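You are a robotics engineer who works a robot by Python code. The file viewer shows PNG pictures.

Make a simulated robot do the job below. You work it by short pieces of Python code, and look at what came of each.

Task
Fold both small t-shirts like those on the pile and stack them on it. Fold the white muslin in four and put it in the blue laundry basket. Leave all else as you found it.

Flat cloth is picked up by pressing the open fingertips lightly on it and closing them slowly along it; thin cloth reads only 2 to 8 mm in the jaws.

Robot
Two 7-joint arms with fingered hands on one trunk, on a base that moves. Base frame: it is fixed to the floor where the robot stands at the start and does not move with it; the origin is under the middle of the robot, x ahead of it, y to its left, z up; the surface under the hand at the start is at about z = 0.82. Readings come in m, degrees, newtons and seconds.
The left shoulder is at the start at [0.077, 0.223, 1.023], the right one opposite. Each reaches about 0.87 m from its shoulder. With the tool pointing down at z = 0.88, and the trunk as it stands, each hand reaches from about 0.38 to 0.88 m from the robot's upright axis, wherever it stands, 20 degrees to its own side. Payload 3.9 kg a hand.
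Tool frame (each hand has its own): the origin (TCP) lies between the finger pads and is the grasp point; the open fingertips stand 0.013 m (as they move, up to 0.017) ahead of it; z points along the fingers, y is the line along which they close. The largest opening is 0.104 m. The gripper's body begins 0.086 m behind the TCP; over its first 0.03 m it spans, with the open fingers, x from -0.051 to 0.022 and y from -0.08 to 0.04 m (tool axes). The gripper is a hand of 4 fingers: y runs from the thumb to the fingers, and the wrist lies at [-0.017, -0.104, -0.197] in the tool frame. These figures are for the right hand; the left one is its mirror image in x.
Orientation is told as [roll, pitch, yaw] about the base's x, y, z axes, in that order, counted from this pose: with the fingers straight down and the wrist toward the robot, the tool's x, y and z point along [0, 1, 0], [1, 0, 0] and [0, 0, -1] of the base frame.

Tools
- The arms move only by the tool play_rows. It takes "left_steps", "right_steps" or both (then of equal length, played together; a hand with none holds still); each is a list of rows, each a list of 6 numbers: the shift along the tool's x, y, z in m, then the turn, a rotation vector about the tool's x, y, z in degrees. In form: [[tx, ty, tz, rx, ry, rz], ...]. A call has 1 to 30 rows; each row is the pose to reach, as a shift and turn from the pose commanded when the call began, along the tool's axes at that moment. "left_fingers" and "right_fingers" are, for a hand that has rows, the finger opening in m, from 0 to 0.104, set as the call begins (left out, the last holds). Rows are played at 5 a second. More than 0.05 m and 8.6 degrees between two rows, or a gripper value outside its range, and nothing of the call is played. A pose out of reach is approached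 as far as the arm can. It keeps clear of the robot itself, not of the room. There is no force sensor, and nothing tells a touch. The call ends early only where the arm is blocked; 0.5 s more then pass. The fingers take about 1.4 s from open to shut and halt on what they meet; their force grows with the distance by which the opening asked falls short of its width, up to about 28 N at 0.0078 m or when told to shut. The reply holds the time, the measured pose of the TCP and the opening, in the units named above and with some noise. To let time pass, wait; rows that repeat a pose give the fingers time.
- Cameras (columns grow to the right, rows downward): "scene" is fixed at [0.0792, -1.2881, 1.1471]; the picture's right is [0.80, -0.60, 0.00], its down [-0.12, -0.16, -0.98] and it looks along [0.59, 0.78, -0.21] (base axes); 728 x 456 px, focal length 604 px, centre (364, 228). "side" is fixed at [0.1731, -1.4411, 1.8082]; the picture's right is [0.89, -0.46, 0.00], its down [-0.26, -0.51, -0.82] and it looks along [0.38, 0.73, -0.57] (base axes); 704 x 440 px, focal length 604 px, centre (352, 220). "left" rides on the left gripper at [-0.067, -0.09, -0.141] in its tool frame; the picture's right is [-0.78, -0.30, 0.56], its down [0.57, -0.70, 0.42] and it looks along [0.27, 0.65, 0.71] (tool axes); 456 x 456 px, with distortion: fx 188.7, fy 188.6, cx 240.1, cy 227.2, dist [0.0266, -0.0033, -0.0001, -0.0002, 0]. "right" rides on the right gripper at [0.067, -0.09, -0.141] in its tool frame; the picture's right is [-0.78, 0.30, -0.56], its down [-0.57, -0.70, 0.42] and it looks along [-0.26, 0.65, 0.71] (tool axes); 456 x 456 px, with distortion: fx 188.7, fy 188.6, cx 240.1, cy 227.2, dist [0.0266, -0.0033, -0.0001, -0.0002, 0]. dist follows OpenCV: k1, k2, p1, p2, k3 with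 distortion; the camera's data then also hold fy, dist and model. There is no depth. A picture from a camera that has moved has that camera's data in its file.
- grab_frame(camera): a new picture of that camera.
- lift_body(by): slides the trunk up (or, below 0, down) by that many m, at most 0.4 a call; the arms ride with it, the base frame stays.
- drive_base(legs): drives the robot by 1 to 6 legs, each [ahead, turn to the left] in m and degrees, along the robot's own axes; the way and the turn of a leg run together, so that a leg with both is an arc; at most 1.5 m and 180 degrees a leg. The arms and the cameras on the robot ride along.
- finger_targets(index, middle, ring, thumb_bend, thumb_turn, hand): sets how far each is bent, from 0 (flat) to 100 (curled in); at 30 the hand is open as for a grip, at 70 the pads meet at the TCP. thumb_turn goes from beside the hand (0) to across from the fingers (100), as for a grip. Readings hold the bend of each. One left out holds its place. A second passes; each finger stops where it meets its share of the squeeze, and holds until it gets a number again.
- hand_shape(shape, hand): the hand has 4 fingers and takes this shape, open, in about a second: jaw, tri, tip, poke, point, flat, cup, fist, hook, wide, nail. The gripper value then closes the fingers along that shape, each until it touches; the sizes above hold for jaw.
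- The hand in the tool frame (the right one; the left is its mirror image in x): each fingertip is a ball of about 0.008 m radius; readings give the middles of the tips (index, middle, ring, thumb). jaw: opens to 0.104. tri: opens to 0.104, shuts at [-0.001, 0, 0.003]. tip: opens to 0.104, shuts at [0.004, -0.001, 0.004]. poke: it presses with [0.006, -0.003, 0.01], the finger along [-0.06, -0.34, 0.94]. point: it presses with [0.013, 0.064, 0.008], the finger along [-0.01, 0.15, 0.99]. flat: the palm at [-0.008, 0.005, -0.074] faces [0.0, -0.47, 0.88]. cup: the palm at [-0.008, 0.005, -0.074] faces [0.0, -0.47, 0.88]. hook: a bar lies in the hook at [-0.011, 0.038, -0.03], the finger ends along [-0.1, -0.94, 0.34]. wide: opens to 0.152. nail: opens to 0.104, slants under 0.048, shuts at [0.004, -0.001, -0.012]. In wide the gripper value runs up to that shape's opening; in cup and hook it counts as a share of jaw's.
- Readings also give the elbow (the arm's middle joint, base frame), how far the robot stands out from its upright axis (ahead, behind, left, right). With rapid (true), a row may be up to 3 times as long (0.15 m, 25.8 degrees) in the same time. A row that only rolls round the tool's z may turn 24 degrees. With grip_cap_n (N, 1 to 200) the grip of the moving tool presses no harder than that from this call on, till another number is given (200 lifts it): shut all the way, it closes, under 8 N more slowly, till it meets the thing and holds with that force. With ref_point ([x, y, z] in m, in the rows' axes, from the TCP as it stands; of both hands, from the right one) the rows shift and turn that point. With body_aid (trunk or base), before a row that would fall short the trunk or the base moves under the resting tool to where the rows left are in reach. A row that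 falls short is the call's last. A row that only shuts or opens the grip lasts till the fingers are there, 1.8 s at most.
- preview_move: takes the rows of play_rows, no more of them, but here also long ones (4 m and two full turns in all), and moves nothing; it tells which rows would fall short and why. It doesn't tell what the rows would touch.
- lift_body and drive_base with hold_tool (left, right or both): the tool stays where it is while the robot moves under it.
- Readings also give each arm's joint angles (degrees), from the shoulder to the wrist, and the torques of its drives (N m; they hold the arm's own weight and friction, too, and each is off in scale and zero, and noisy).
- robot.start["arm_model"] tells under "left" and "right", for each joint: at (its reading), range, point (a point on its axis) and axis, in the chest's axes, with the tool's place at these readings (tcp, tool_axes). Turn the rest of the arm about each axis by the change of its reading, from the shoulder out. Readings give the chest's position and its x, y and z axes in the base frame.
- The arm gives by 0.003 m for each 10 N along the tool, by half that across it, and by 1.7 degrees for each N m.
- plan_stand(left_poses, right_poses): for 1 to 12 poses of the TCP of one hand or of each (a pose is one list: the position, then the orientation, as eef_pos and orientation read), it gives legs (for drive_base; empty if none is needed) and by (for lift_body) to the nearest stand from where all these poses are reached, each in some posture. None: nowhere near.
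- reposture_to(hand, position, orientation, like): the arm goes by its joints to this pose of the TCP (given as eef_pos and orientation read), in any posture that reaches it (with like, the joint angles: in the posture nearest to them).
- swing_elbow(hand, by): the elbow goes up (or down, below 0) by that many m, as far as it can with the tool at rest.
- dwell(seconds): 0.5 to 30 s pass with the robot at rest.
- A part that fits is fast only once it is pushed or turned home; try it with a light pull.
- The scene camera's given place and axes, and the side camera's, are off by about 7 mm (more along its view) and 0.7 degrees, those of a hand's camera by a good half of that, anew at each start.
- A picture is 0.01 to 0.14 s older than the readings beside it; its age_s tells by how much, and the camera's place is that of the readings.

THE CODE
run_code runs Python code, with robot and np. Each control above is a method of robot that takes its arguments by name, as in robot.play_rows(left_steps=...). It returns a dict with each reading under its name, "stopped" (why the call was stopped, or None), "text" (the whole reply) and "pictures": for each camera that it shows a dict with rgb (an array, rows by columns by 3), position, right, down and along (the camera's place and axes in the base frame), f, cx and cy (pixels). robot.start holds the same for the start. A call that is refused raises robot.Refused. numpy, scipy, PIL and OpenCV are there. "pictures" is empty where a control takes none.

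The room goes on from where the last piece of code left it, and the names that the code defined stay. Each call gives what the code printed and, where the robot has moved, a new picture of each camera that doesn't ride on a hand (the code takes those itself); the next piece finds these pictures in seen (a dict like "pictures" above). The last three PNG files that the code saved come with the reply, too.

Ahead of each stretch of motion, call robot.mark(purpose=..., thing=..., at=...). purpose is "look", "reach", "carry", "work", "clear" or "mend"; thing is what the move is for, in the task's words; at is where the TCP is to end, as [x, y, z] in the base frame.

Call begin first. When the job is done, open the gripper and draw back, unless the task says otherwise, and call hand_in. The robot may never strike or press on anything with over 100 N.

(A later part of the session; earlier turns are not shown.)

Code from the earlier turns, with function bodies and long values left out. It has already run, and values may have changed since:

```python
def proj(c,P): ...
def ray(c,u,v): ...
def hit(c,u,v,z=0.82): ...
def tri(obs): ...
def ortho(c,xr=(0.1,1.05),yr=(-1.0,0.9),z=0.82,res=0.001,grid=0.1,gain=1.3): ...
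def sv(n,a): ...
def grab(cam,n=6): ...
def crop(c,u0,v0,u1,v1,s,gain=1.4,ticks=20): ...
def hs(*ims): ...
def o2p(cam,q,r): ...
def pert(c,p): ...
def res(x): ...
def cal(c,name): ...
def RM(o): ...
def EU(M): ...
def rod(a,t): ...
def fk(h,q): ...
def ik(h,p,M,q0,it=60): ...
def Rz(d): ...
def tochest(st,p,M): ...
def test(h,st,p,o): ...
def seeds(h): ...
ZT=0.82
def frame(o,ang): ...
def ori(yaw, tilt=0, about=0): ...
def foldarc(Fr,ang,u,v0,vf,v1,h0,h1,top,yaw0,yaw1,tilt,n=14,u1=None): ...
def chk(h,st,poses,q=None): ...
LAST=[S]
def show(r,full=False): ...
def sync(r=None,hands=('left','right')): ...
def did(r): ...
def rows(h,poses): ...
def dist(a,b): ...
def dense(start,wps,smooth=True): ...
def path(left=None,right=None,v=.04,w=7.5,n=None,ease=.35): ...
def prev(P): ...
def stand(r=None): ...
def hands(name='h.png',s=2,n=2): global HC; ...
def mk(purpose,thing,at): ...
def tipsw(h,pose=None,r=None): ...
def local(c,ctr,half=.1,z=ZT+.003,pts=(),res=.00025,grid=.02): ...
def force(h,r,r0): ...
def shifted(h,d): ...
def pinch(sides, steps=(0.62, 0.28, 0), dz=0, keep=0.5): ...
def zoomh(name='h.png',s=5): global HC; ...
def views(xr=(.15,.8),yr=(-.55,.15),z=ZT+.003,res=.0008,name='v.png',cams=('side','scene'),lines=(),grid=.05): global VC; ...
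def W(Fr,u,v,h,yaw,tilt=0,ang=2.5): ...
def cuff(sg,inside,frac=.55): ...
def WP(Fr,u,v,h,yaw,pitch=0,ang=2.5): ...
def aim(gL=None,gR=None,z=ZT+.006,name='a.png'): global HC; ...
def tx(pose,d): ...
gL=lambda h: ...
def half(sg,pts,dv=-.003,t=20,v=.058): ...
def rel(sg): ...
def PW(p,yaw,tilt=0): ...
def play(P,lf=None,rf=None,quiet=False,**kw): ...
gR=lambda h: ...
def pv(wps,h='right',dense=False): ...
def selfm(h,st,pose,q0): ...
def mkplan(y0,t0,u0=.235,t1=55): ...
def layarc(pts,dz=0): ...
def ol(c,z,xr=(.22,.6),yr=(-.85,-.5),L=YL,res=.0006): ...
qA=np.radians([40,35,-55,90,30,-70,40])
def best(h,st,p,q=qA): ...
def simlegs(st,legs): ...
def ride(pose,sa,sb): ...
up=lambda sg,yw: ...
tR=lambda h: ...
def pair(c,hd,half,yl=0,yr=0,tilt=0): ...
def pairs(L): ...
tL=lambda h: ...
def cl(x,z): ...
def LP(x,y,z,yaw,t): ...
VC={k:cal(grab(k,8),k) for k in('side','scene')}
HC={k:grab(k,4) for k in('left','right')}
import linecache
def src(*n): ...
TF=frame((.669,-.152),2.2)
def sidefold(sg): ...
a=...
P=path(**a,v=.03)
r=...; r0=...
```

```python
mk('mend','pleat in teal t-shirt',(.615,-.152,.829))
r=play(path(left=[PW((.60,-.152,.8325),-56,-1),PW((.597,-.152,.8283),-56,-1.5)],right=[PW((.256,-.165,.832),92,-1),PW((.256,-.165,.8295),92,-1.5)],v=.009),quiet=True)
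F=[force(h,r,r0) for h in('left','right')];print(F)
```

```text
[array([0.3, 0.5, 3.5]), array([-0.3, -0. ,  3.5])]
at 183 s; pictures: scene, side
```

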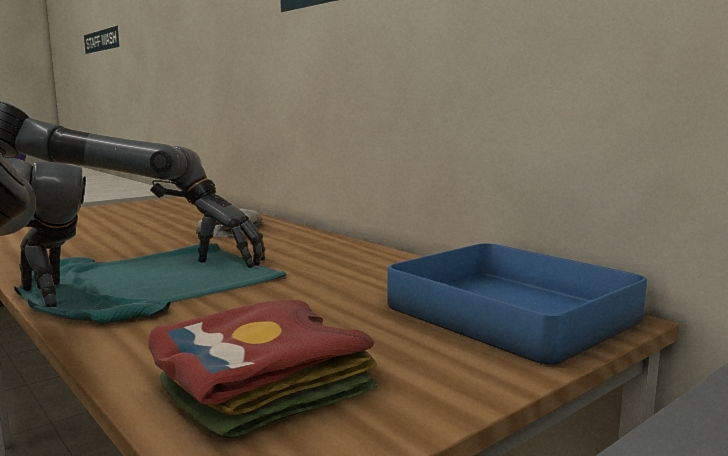

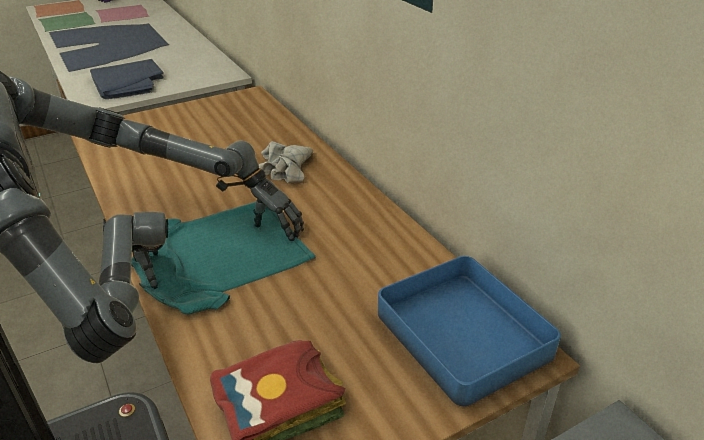

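```python
r=play(path(left=[PW((.617,-.151,.8283),-56,-1.5)],right=[PW((.245,-.1655,.8295),92,-1.5)],v=.006))
print([force(h,r,r0) for h in('left','right')])
views(xr=(.15,.75),yr=(-.5,.15));hands()
sv('a.png',crop(VC['scene'],0,200,330,350,5))
```

```text
t=186.7 stopped: None chest [-0.048 -0.177  1.264] base [-0.0473, -0.1785, 1.5]
left p=[0.6158, -0.1511, 0.83] o=[0.2, -1.3, -56.0] w=0.0935 elbow=[0.27 0.11 1.11] err(mm)=[-1.2 -0.1  1.7]
right p=[0.246, -0.1661, 0.8317] o=[-0.2, -1.4, 92.1] w=0.0906 elbow=[ 0.12 -0.59  1.07] err(mm)=[ 1.  -0.6  2.2]
[array([-2.1,  0.6,  3.4]), array([ 2.6, -0.6,  4.1])]
at 188 s; pictures: scene, side, v.png, h.png, a.png
```

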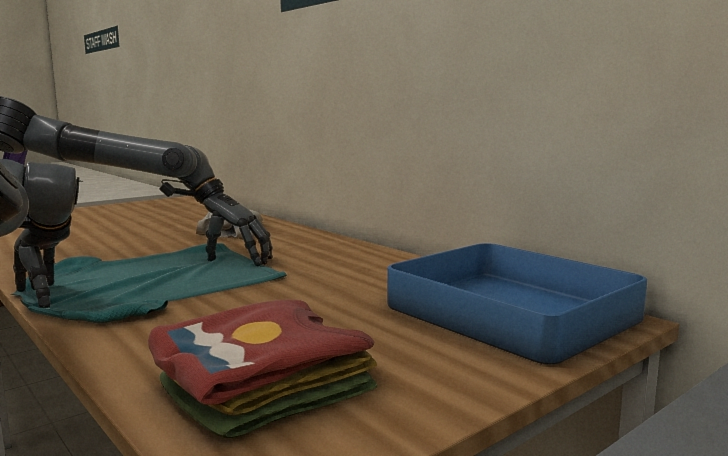

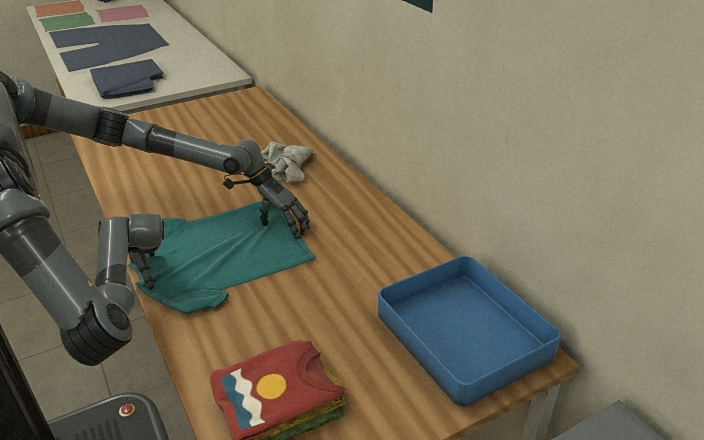

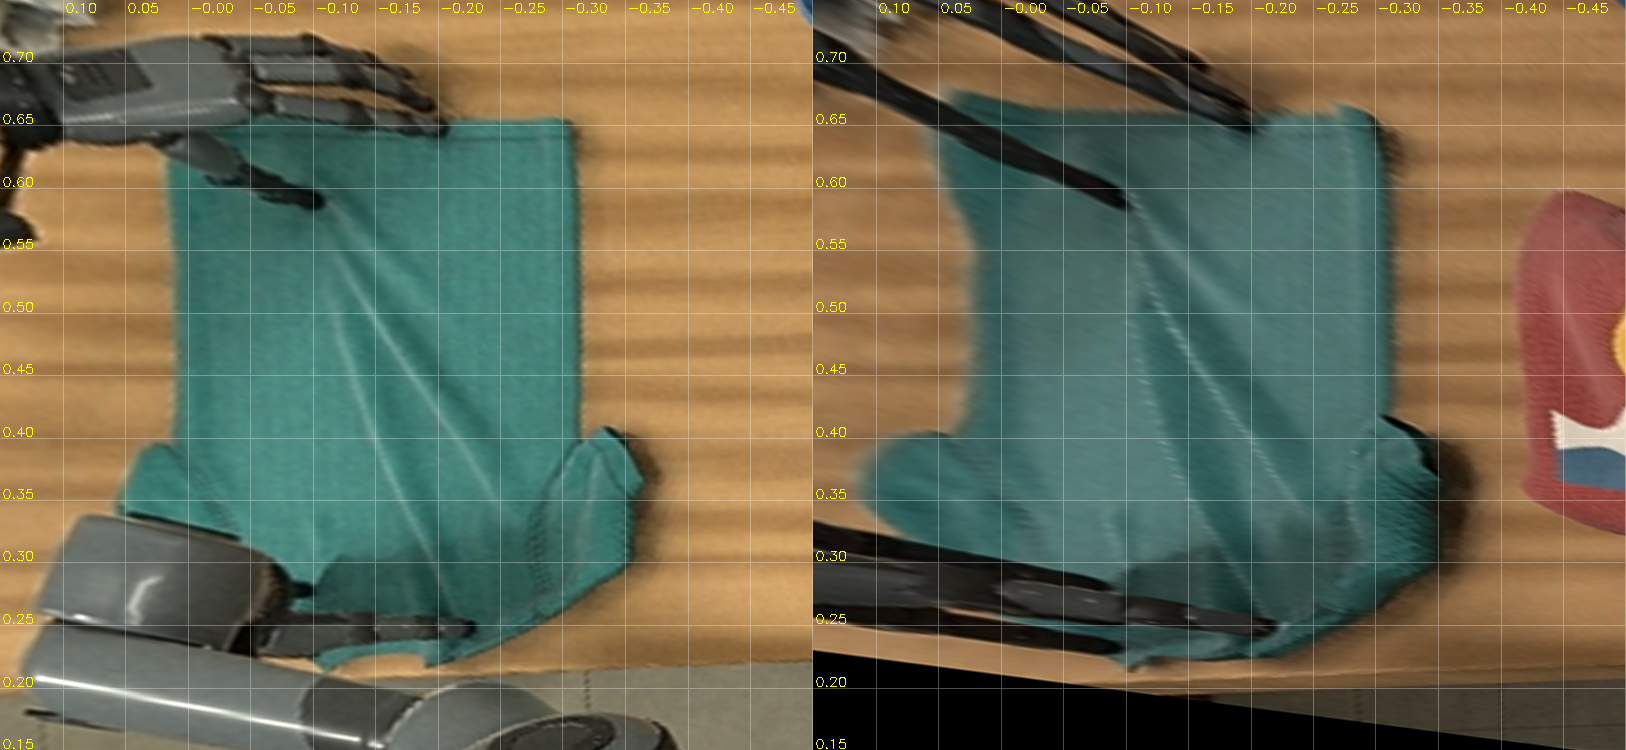

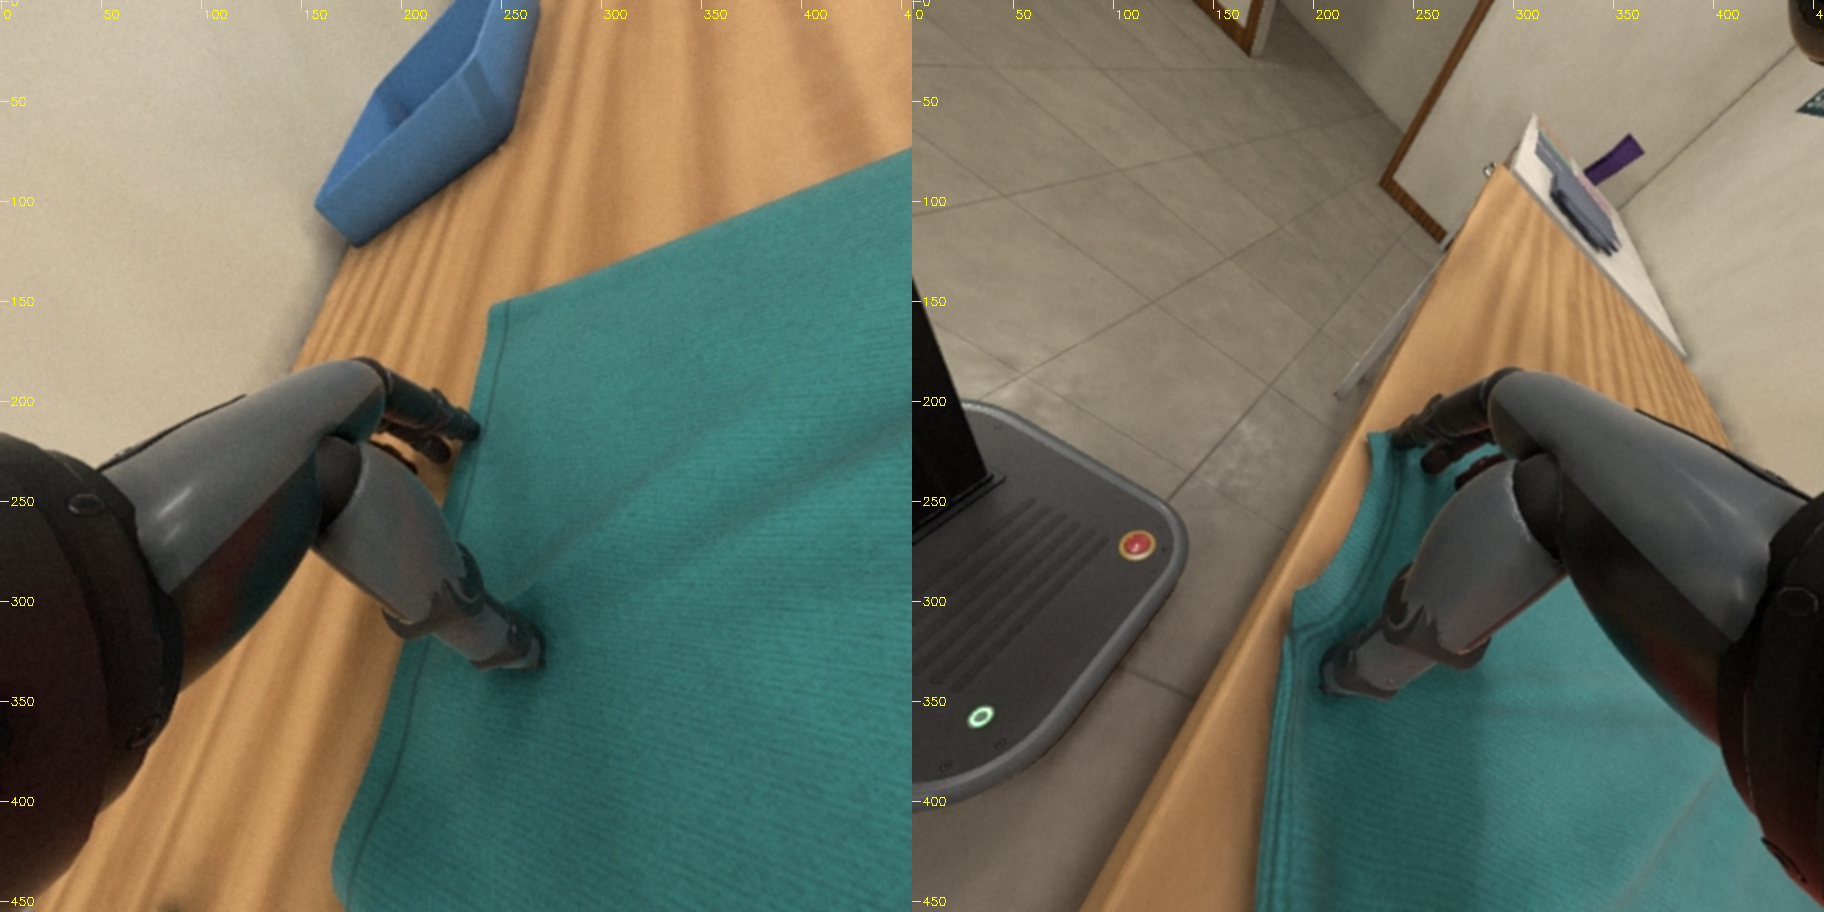

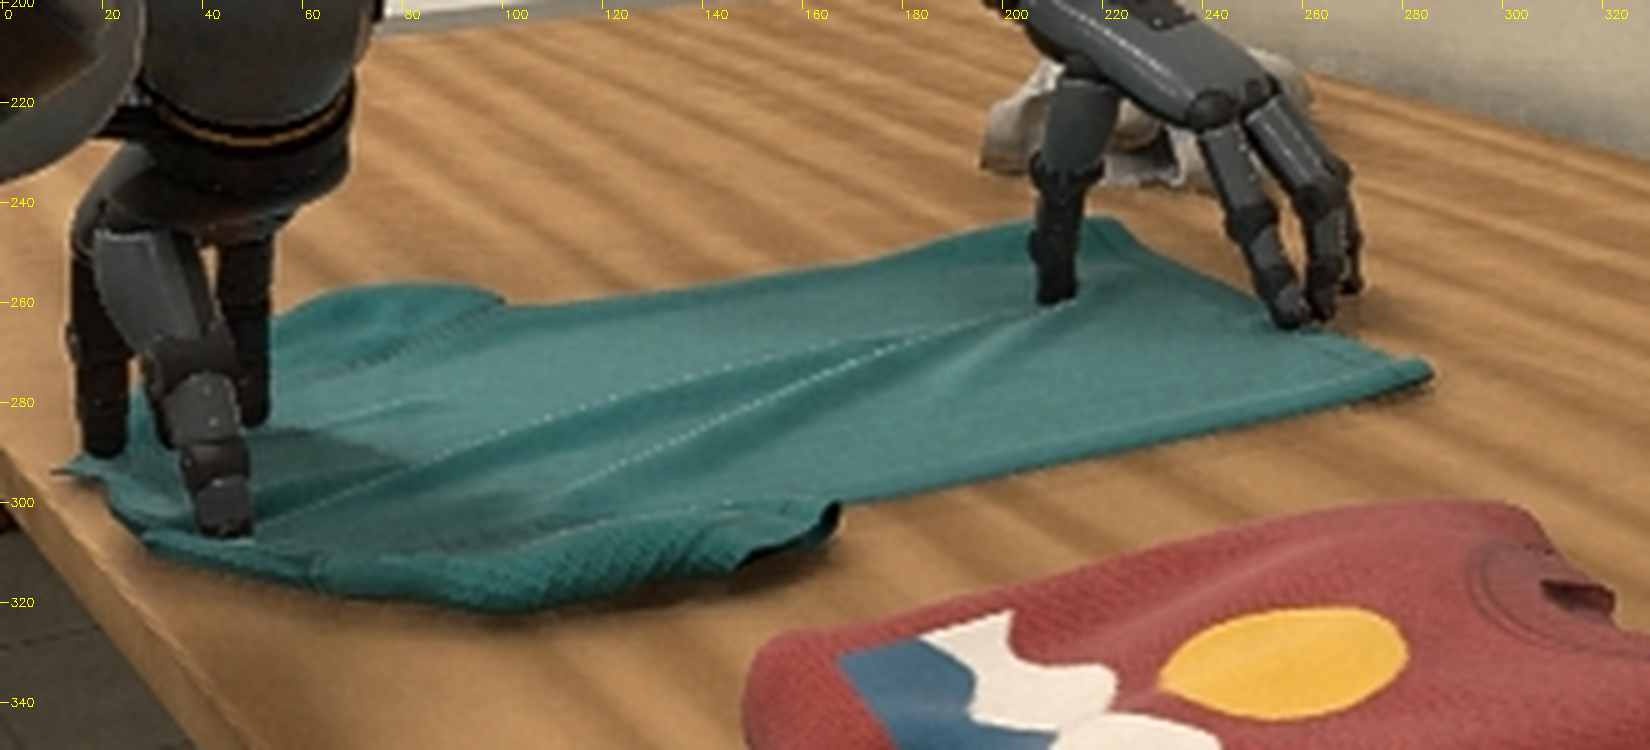

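```python
P=path(left=[PW((.612,-.152,.845),-56),PW((.595,-.19,.885),-66),PW((.562,-.28,.885),-82)],right=[PW((.247,-.167,.848),92),PW((.268,-.22,.90),98),PW((.31,-.345,.90),112)],v=.028)
r=prev(P)
if 'every row' in r['text']:
    mk('reach','teal t-shirt, right sleeve and hem corner',(.38,-.345,.90))
    r=play(P,lf=.03,rf=.034,quiet=True)
    r=did(robot.drive_base(legs=[[.07,0]]));show(r,True)
views(xr=(.15,.75),yr=(-.5,.15));hands()
sv('a.png',hs(local(HC['left'],(.63,-.29),z=ZT+.008),local(HC['right'],(.36,-.33),z=ZT+.015)))
```

```text
preview: every row is in reach
left fingertips at the last pose, as now bent (base frame): [[0.558, -0.341, 0.882], [0.581, -0.337, 0.881], [0.605, -0.335, 0.885], [0.553, -0.225, 0.883]]
right fingertips at the last pose, as now bent (base frame): [[0.277, -0.295, 0.898], [0.298, -0.286, 0.896], [0.32, -0.278, 0.9], [0.33, -0.399, 0.899]]
t=194.1 stopped: None chest [ 0.025 -0.176  1.264] base [0.0209, -0.1748, 1.1]
left p=[0.6333, -0.2796, 0.8845] o=[0.1, 0.0, -81.8] w=0.0296 elbow=[0.36 0.05 1.14] err(mm)=[0. 0. 0.]
   q [60.1, 12.8, -58.5, 61.8, 78.2, -55.7, -36.2] 
   tau [20.67, 1.27, 10.11, 6.63, -0.44, 0.52, 0.03] 
   tips [[-0.0091, 0.0234, 0.0034], [0.0113, 0.0229, 0.0043], [0.0318, 0.0237, -0.0008], [-0.0009, -0.0229, 0.0036]] [58.0, 58.0, 58.0, 59.0, 100.0]
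right p=[0.3814, -0.3443, 0.9001] o=[0.2, -0.1, 112.0] w=0.0335 elbow=[ 0.19 -0.67  1.21] err(mm)=[0. 0. 0.]
   q [23.4, 78.6, -45.9, 130.9, 101.9, -60.4, -67.0] 
   tau [8.61, 6.52, 6.46, 2.95, 0.26, 0.3, 0.0] 
   tips [[0.0085, 0.0231, 0.0044], [-0.0109, 0.0252, 0.0037], [-0.0318, 0.0254, 0.0014], [0.0006, -0.0255, 0.0034]] [57.0, 57.0, 57.0, 57.0, 100.0]
at 194 s; pictures: scene, side, v.png, h.png, a.png
```

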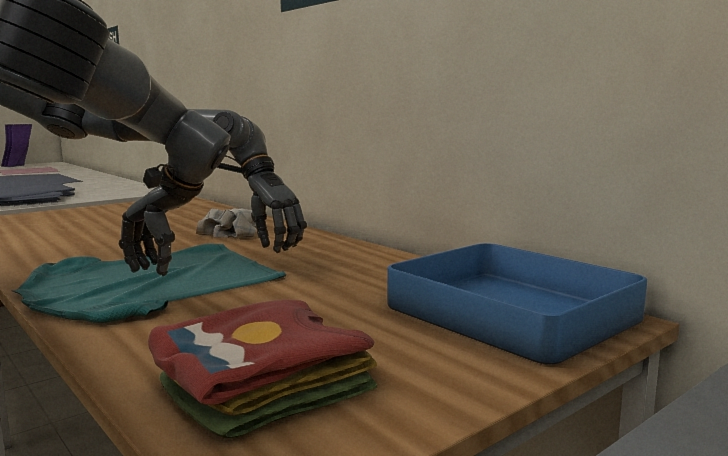

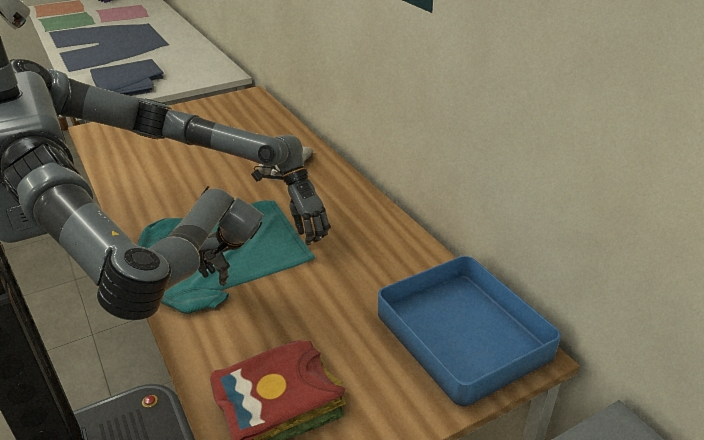

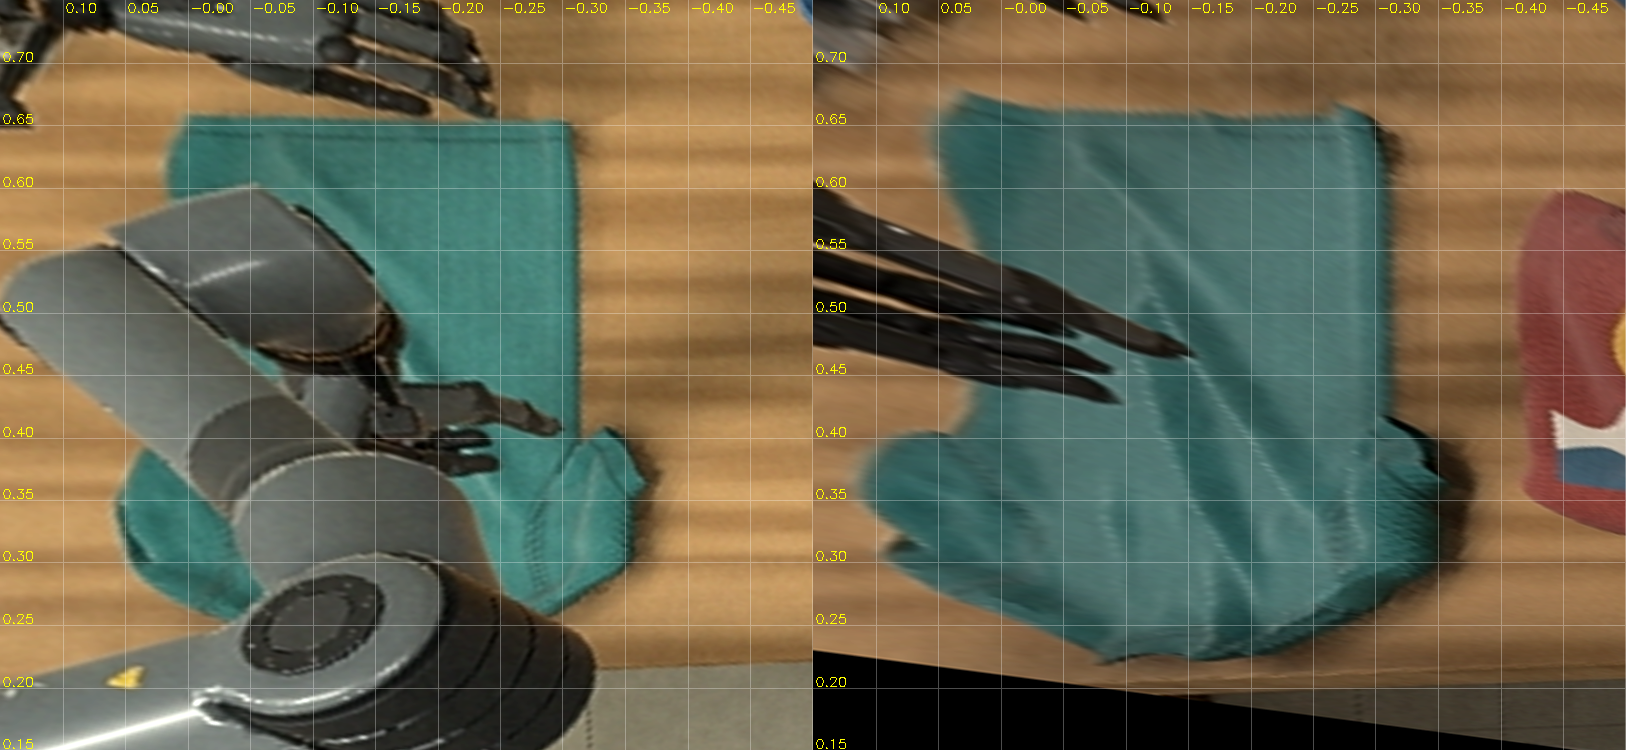

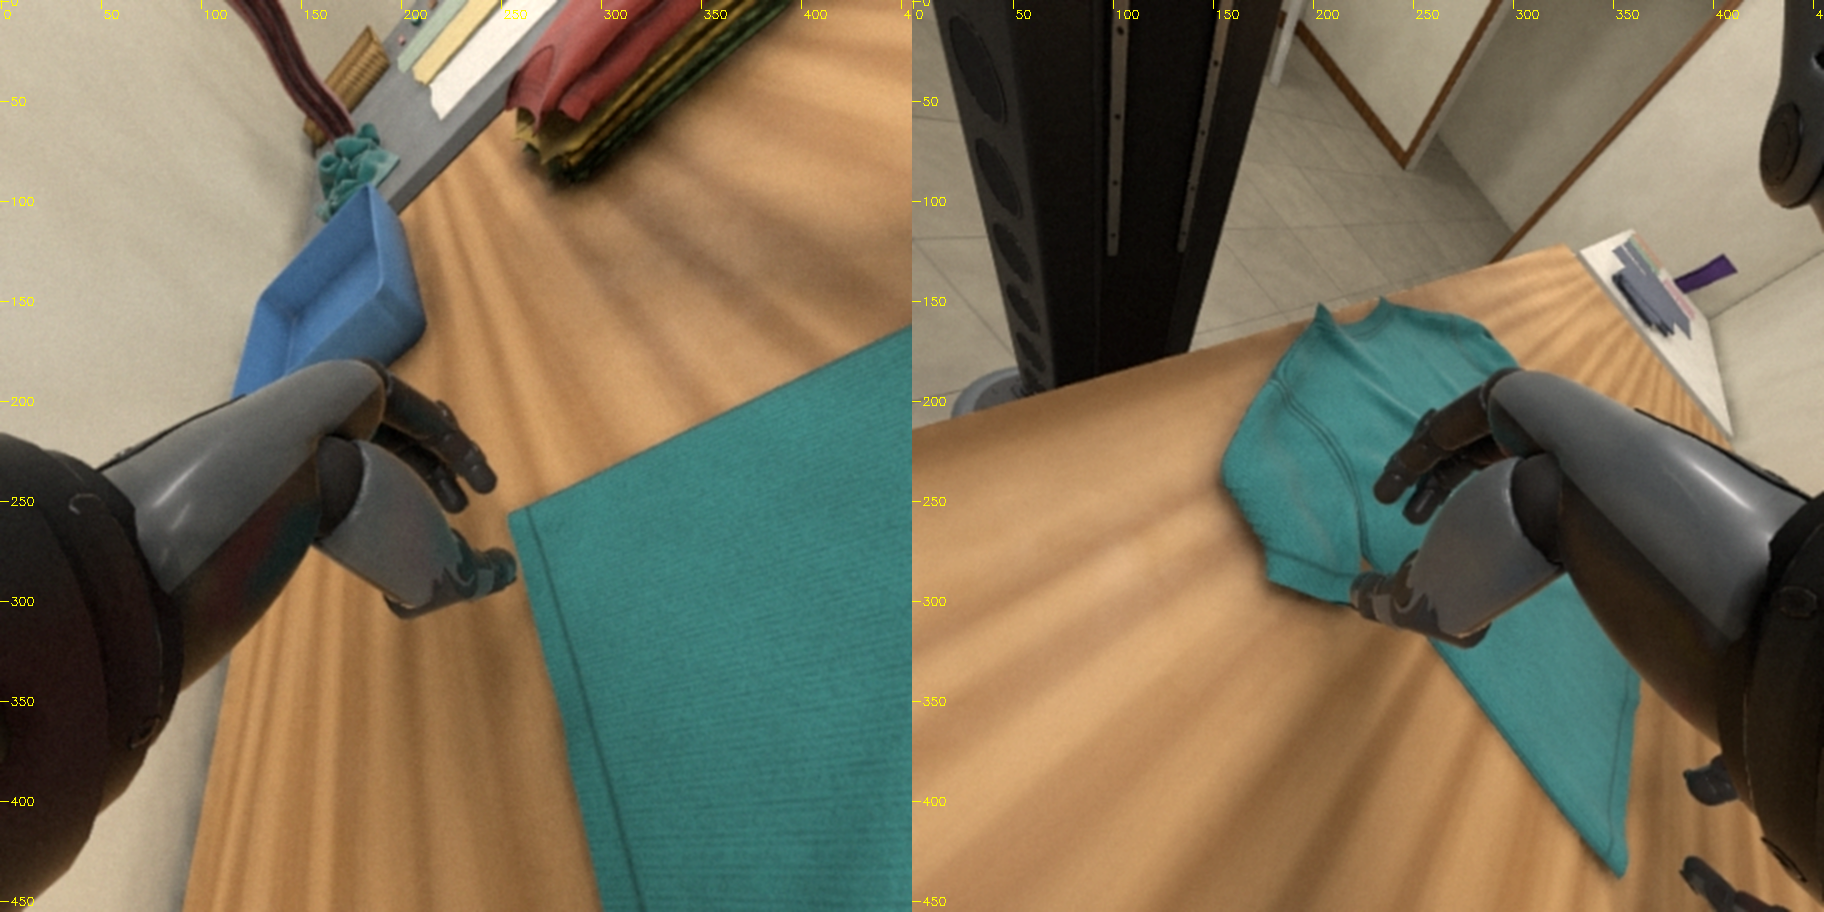

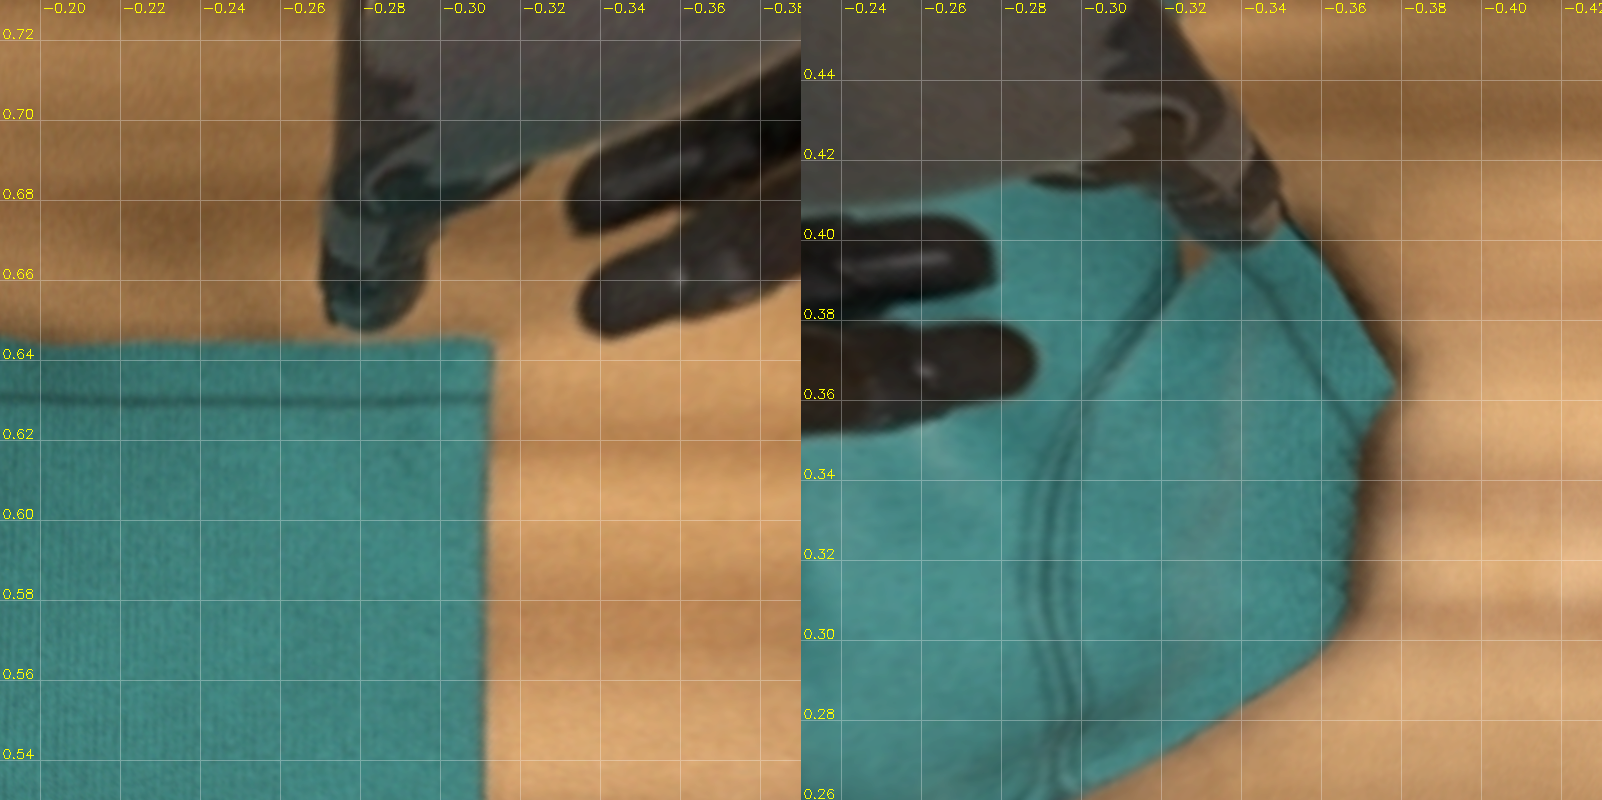

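```python
TF=frame((.652,-.154),.4)
gL=lambda h:PW((.623,-.296,ZT+h),-86); gR=lambda h:PW((.371,-.355,ZT+h),117)
def foldR():
    hem=[W(TF,-.027,-v,h,-86,-t,.4) for v,h,t in((.122,.033,5),(.097,.041,11),(.072,.034,17),(.05,.024,22))]
    slv=[W(TF,u,-v,h,y,-t,.4) for u,v,h,y,t in((-.29,.17,.062,113,5),(-.295,.10,.076,108,11),(-.295,.04,.058,104,17),(-.295,-.005,.032,100,22))]
    return dict(left=hem,right=slv)
Fd=foldR()
r=prev(dict(left=[gL(.04),gL(.011)]+Fd['left'],right=[gR(.04),gR(.012)]+Fd['right']))
if 'every row' in r['text']:
    mk('reach','teal t-shirt, right sleeve and hem corner',gR(.012)[0])
    r0=LAST[0]
    r=play(path(left=[gL(.04),gL(.0105)],right=[gR(.045),gR(.012)],v=.014),lf=.03,rf=.032);print([force(h,r,r0) for h in('left','right')])
    zoomh()
```

```text
preview: every row is in reach
left fingertips at the last pose, as now bent (base frame): [[0.618, -0.226, 0.85], [0.638, -0.225, 0.849], [0.657, -0.222, 0.852], [0.623, -0.183, 0.833]]
right fingertips at the last pose, as now bent (base frame): [[0.343, -0.132, 0.84], [0.363, -0.127, 0.839], [0.383, -0.123, 0.84], [0.361, -0.175, 0.859]]
t=195.8 stopped: None chest [ 0.022 -0.175  1.264] base [0.0205, -0.1748, 1.1]
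left p=[0.621, -0.2956, 0.8323] o=[0.3, -0.1, -86.0] w=0.0296 elbow=[0.35 0.   1.13] err(mm)=[-2.   0.4  1.8]
right p=[0.3686, -0.3539, 0.8354] o=[-0.1, -0.2, 117.0] w=0.0322 elbow=[ 0.19 -0.66  1.17] err(mm)=[-2.4  1.1  3.4]
[array([-0.1,  0.9,  6. ]), array([0.3, 0.7, 8.4])]
at 196 s; pictures: scene, side, h.png
```

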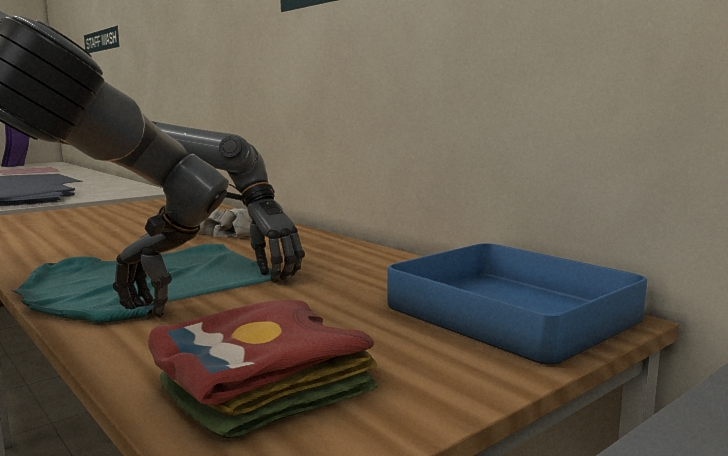

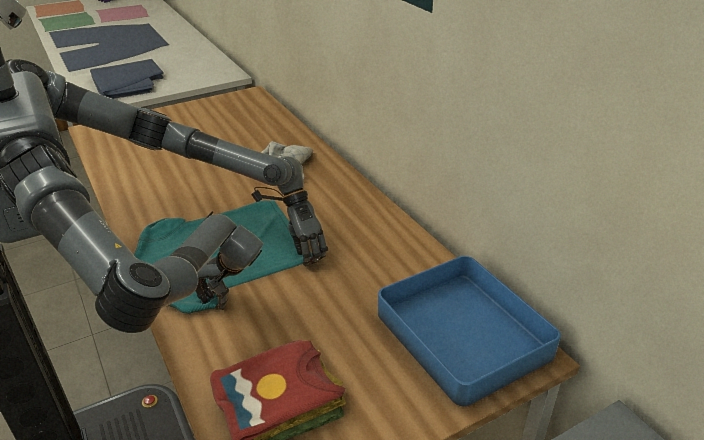

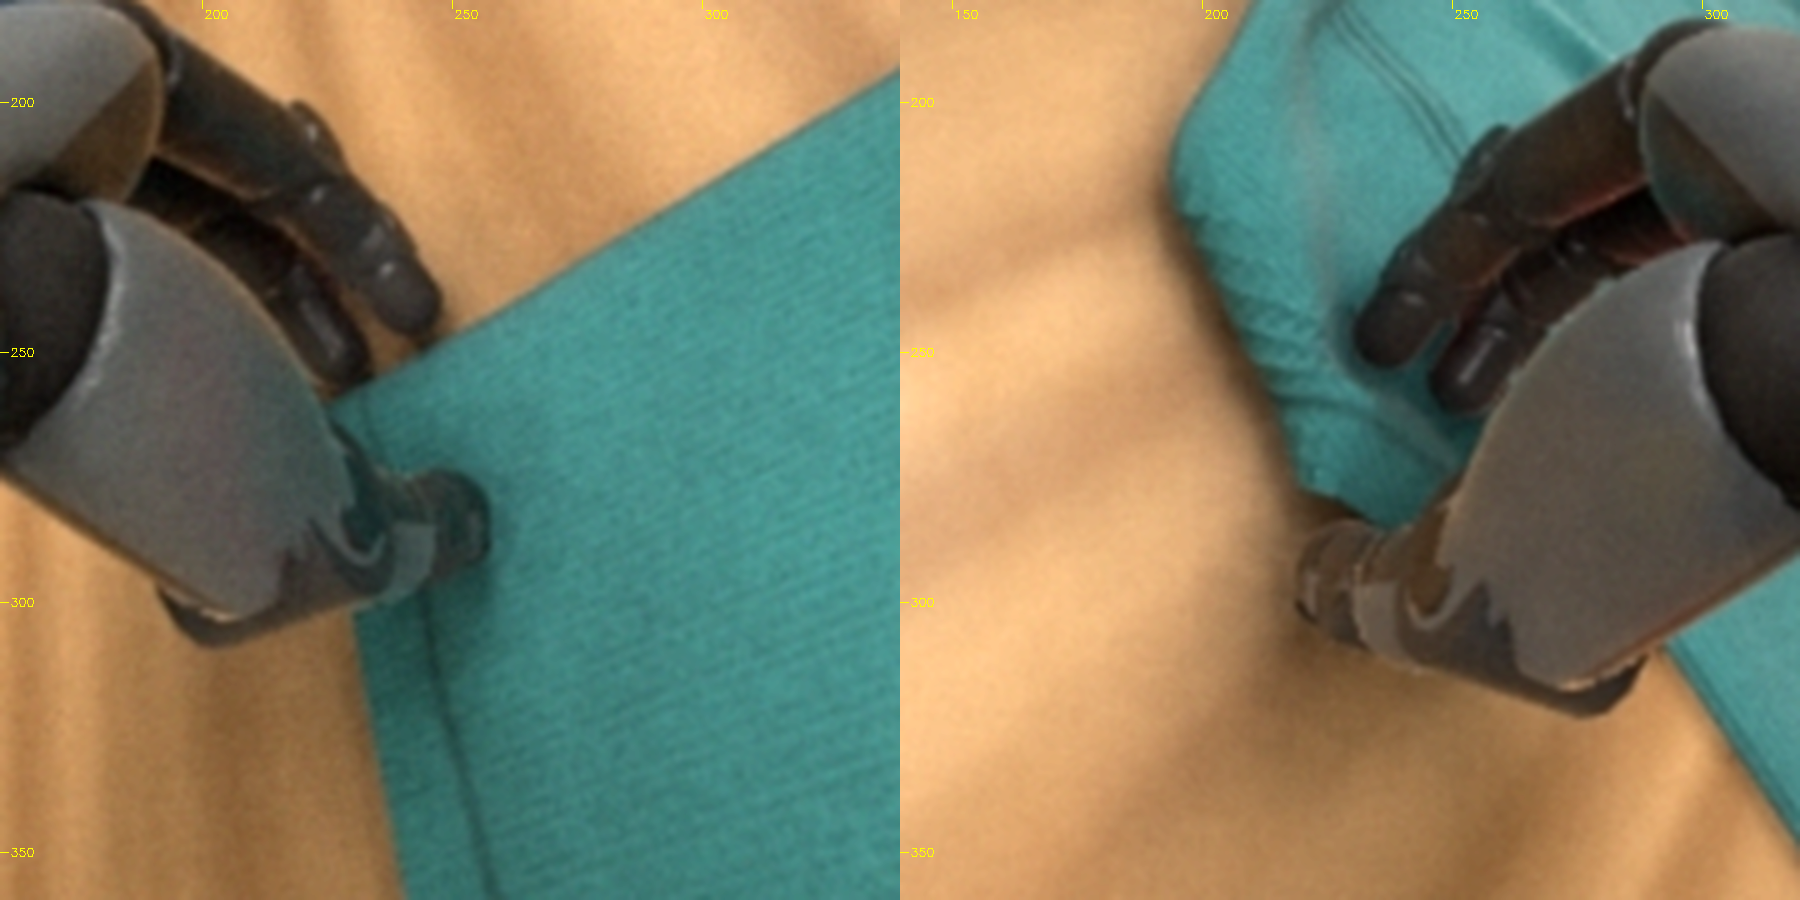

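```python
mk('work','pinch teal t-shirt',gR(.012)[0])
r=pinch({'left':(.03,-1),'right':(.032,1)},steps=(.5,0),dz=0,keep=.35);show(r,True)
print([force(h,r,r0) for h in('left','right')]);zoomh()
```

```text
t=198.6 stopped: None chest [ 0.023 -0.175  1.264] base [0.0205, -0.1748, 1.1]
left p=[0.6217, -0.2844, 0.8321] o=[0.2, -0.1, -85.9] w=0.0042 elbow=[0.35 0.02 1.12] err(mm)=[-0.6  1.1  1.6]
   q [58.5, 6.7, -58.6, 51.0, 80.7, -53.6, -48.0] 
   tau [19.99, 0.58, 8.16, 5.56, -0.3, 0.48, 0.0] 
   tips [[-0.0072, 0.0076, 0.0035], [0.0111, 0.0076, 0.0017], [0.0296, 0.0041, -0.0005], [0.0, -0.0042, 0.0]] [70.0, 71.0, 71.0, 69.0, 100.0]
right p=[0.3647, -0.3451, 0.8342] o=[0.0, 0.1, 116.9] w=0.0052 elbow=[ 0.19 -0.66  1.17] err(mm)=[-1.2 -0.1  2.2]
   q [20.6, 71.8, -52.3, 124.9, 94.4, -60.0, -74.1] 
   tau [7.02, 5.79, 4.91, 2.97, 0.13, 0.35, -0.05] 
   tips [[0.0071, 0.0078, 0.0025], [-0.0112, 0.0091, 0.003], [-0.0298, 0.0045, 0.0009], [-0.0022, -0.005, -0.0002]] [71.0, 70.0, 71.0, 68.0, 100.0]
[array([-0.2,  1.2,  3.6]), array([ 0.4, -1.5,  5.5])]
at 199 s; pictures: scene, side, h.png
```

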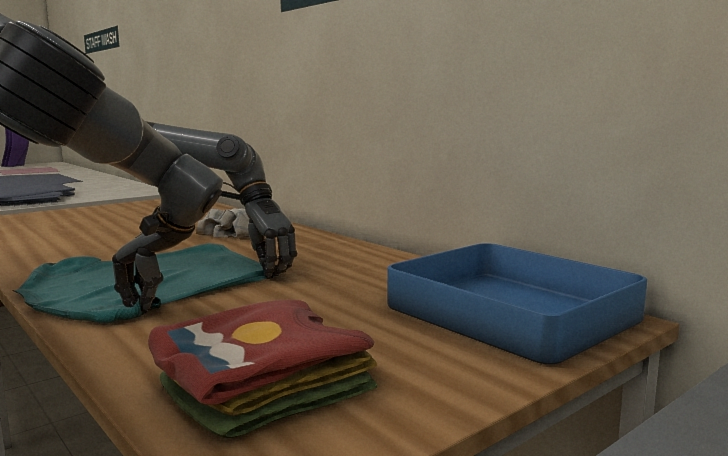

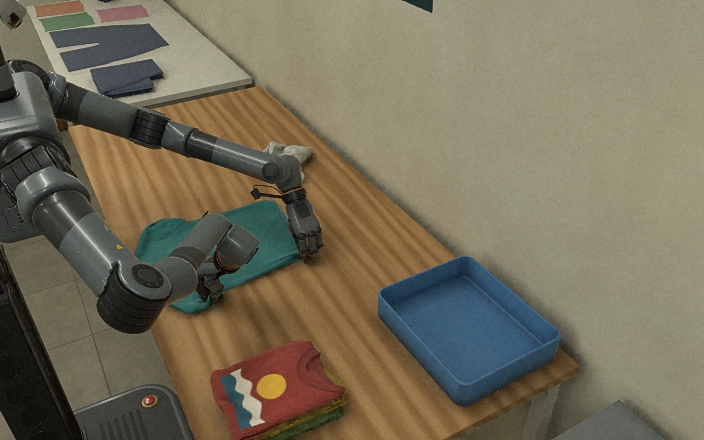

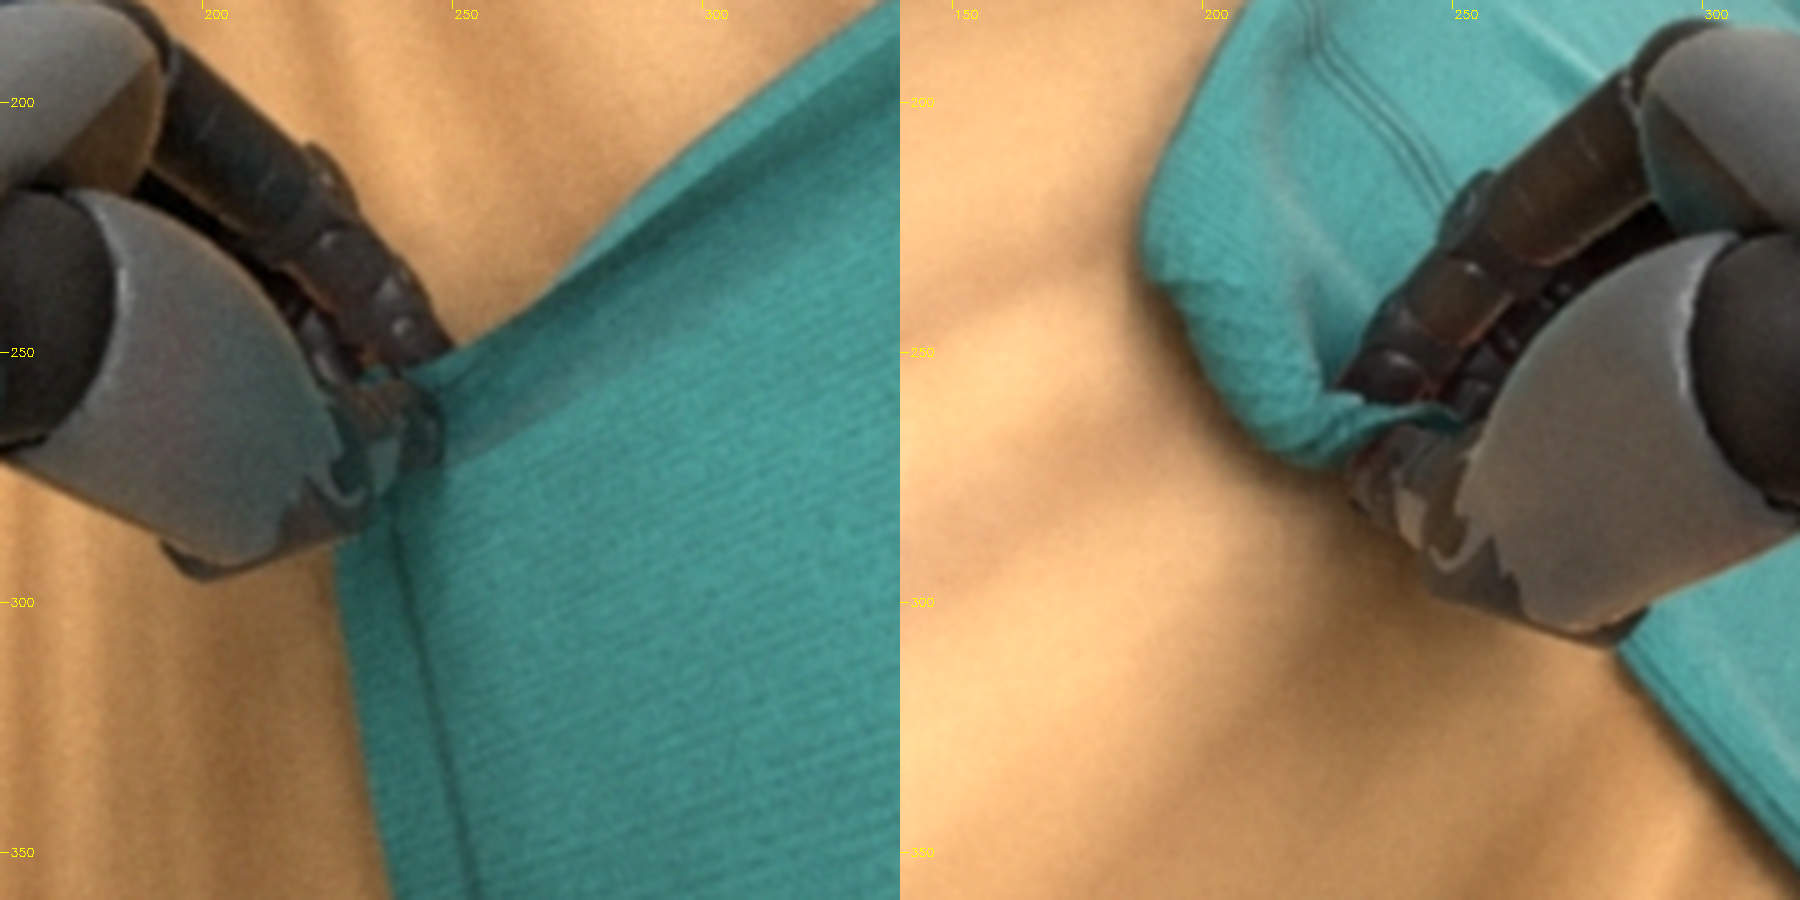

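```python
FL=[[TF(0,v,0),TF(-.44,v,0)] for v in(-.09,.09)]
mk('work','fold right side of teal t-shirt',Fd['right'][-1][0])
r=play(path(left=[W(TF,-.028,-.128,.022,-86,-2,.4)]+Fd['left'][:2],right=[W(TF,-.292,-.195,.04,115,-2,.4)]+Fd['right'][:2],v=.02))
views(xr=(.15,.75),yr=(-.5,.15),lines=FL);hands()
sv('a.png',crop(VC['scene'],0,200,330,350,5))
```

```text
t=200.6 stopped: None chest [ 0.023 -0.175  1.264] base [0.0205, -0.1748, 1.1]
left p=[0.6251, -0.2499, 0.8624] o=[-0.9, -10.9, -85.3] w=0.0016 elbow=[0.34 0.08 1.11] err(mm)=[-0.6  1.3  1.4]
right p=[0.3563, -0.2557, 0.8967] o=[3.2, 10.6, 108.8] w=0.0000 elbow=[ 0.24 -0.62  1.14] err(mm)=[-1.4  0.4  0.7]
at 202 s; pictures: scene, side, v.png, h.png, a.png
```

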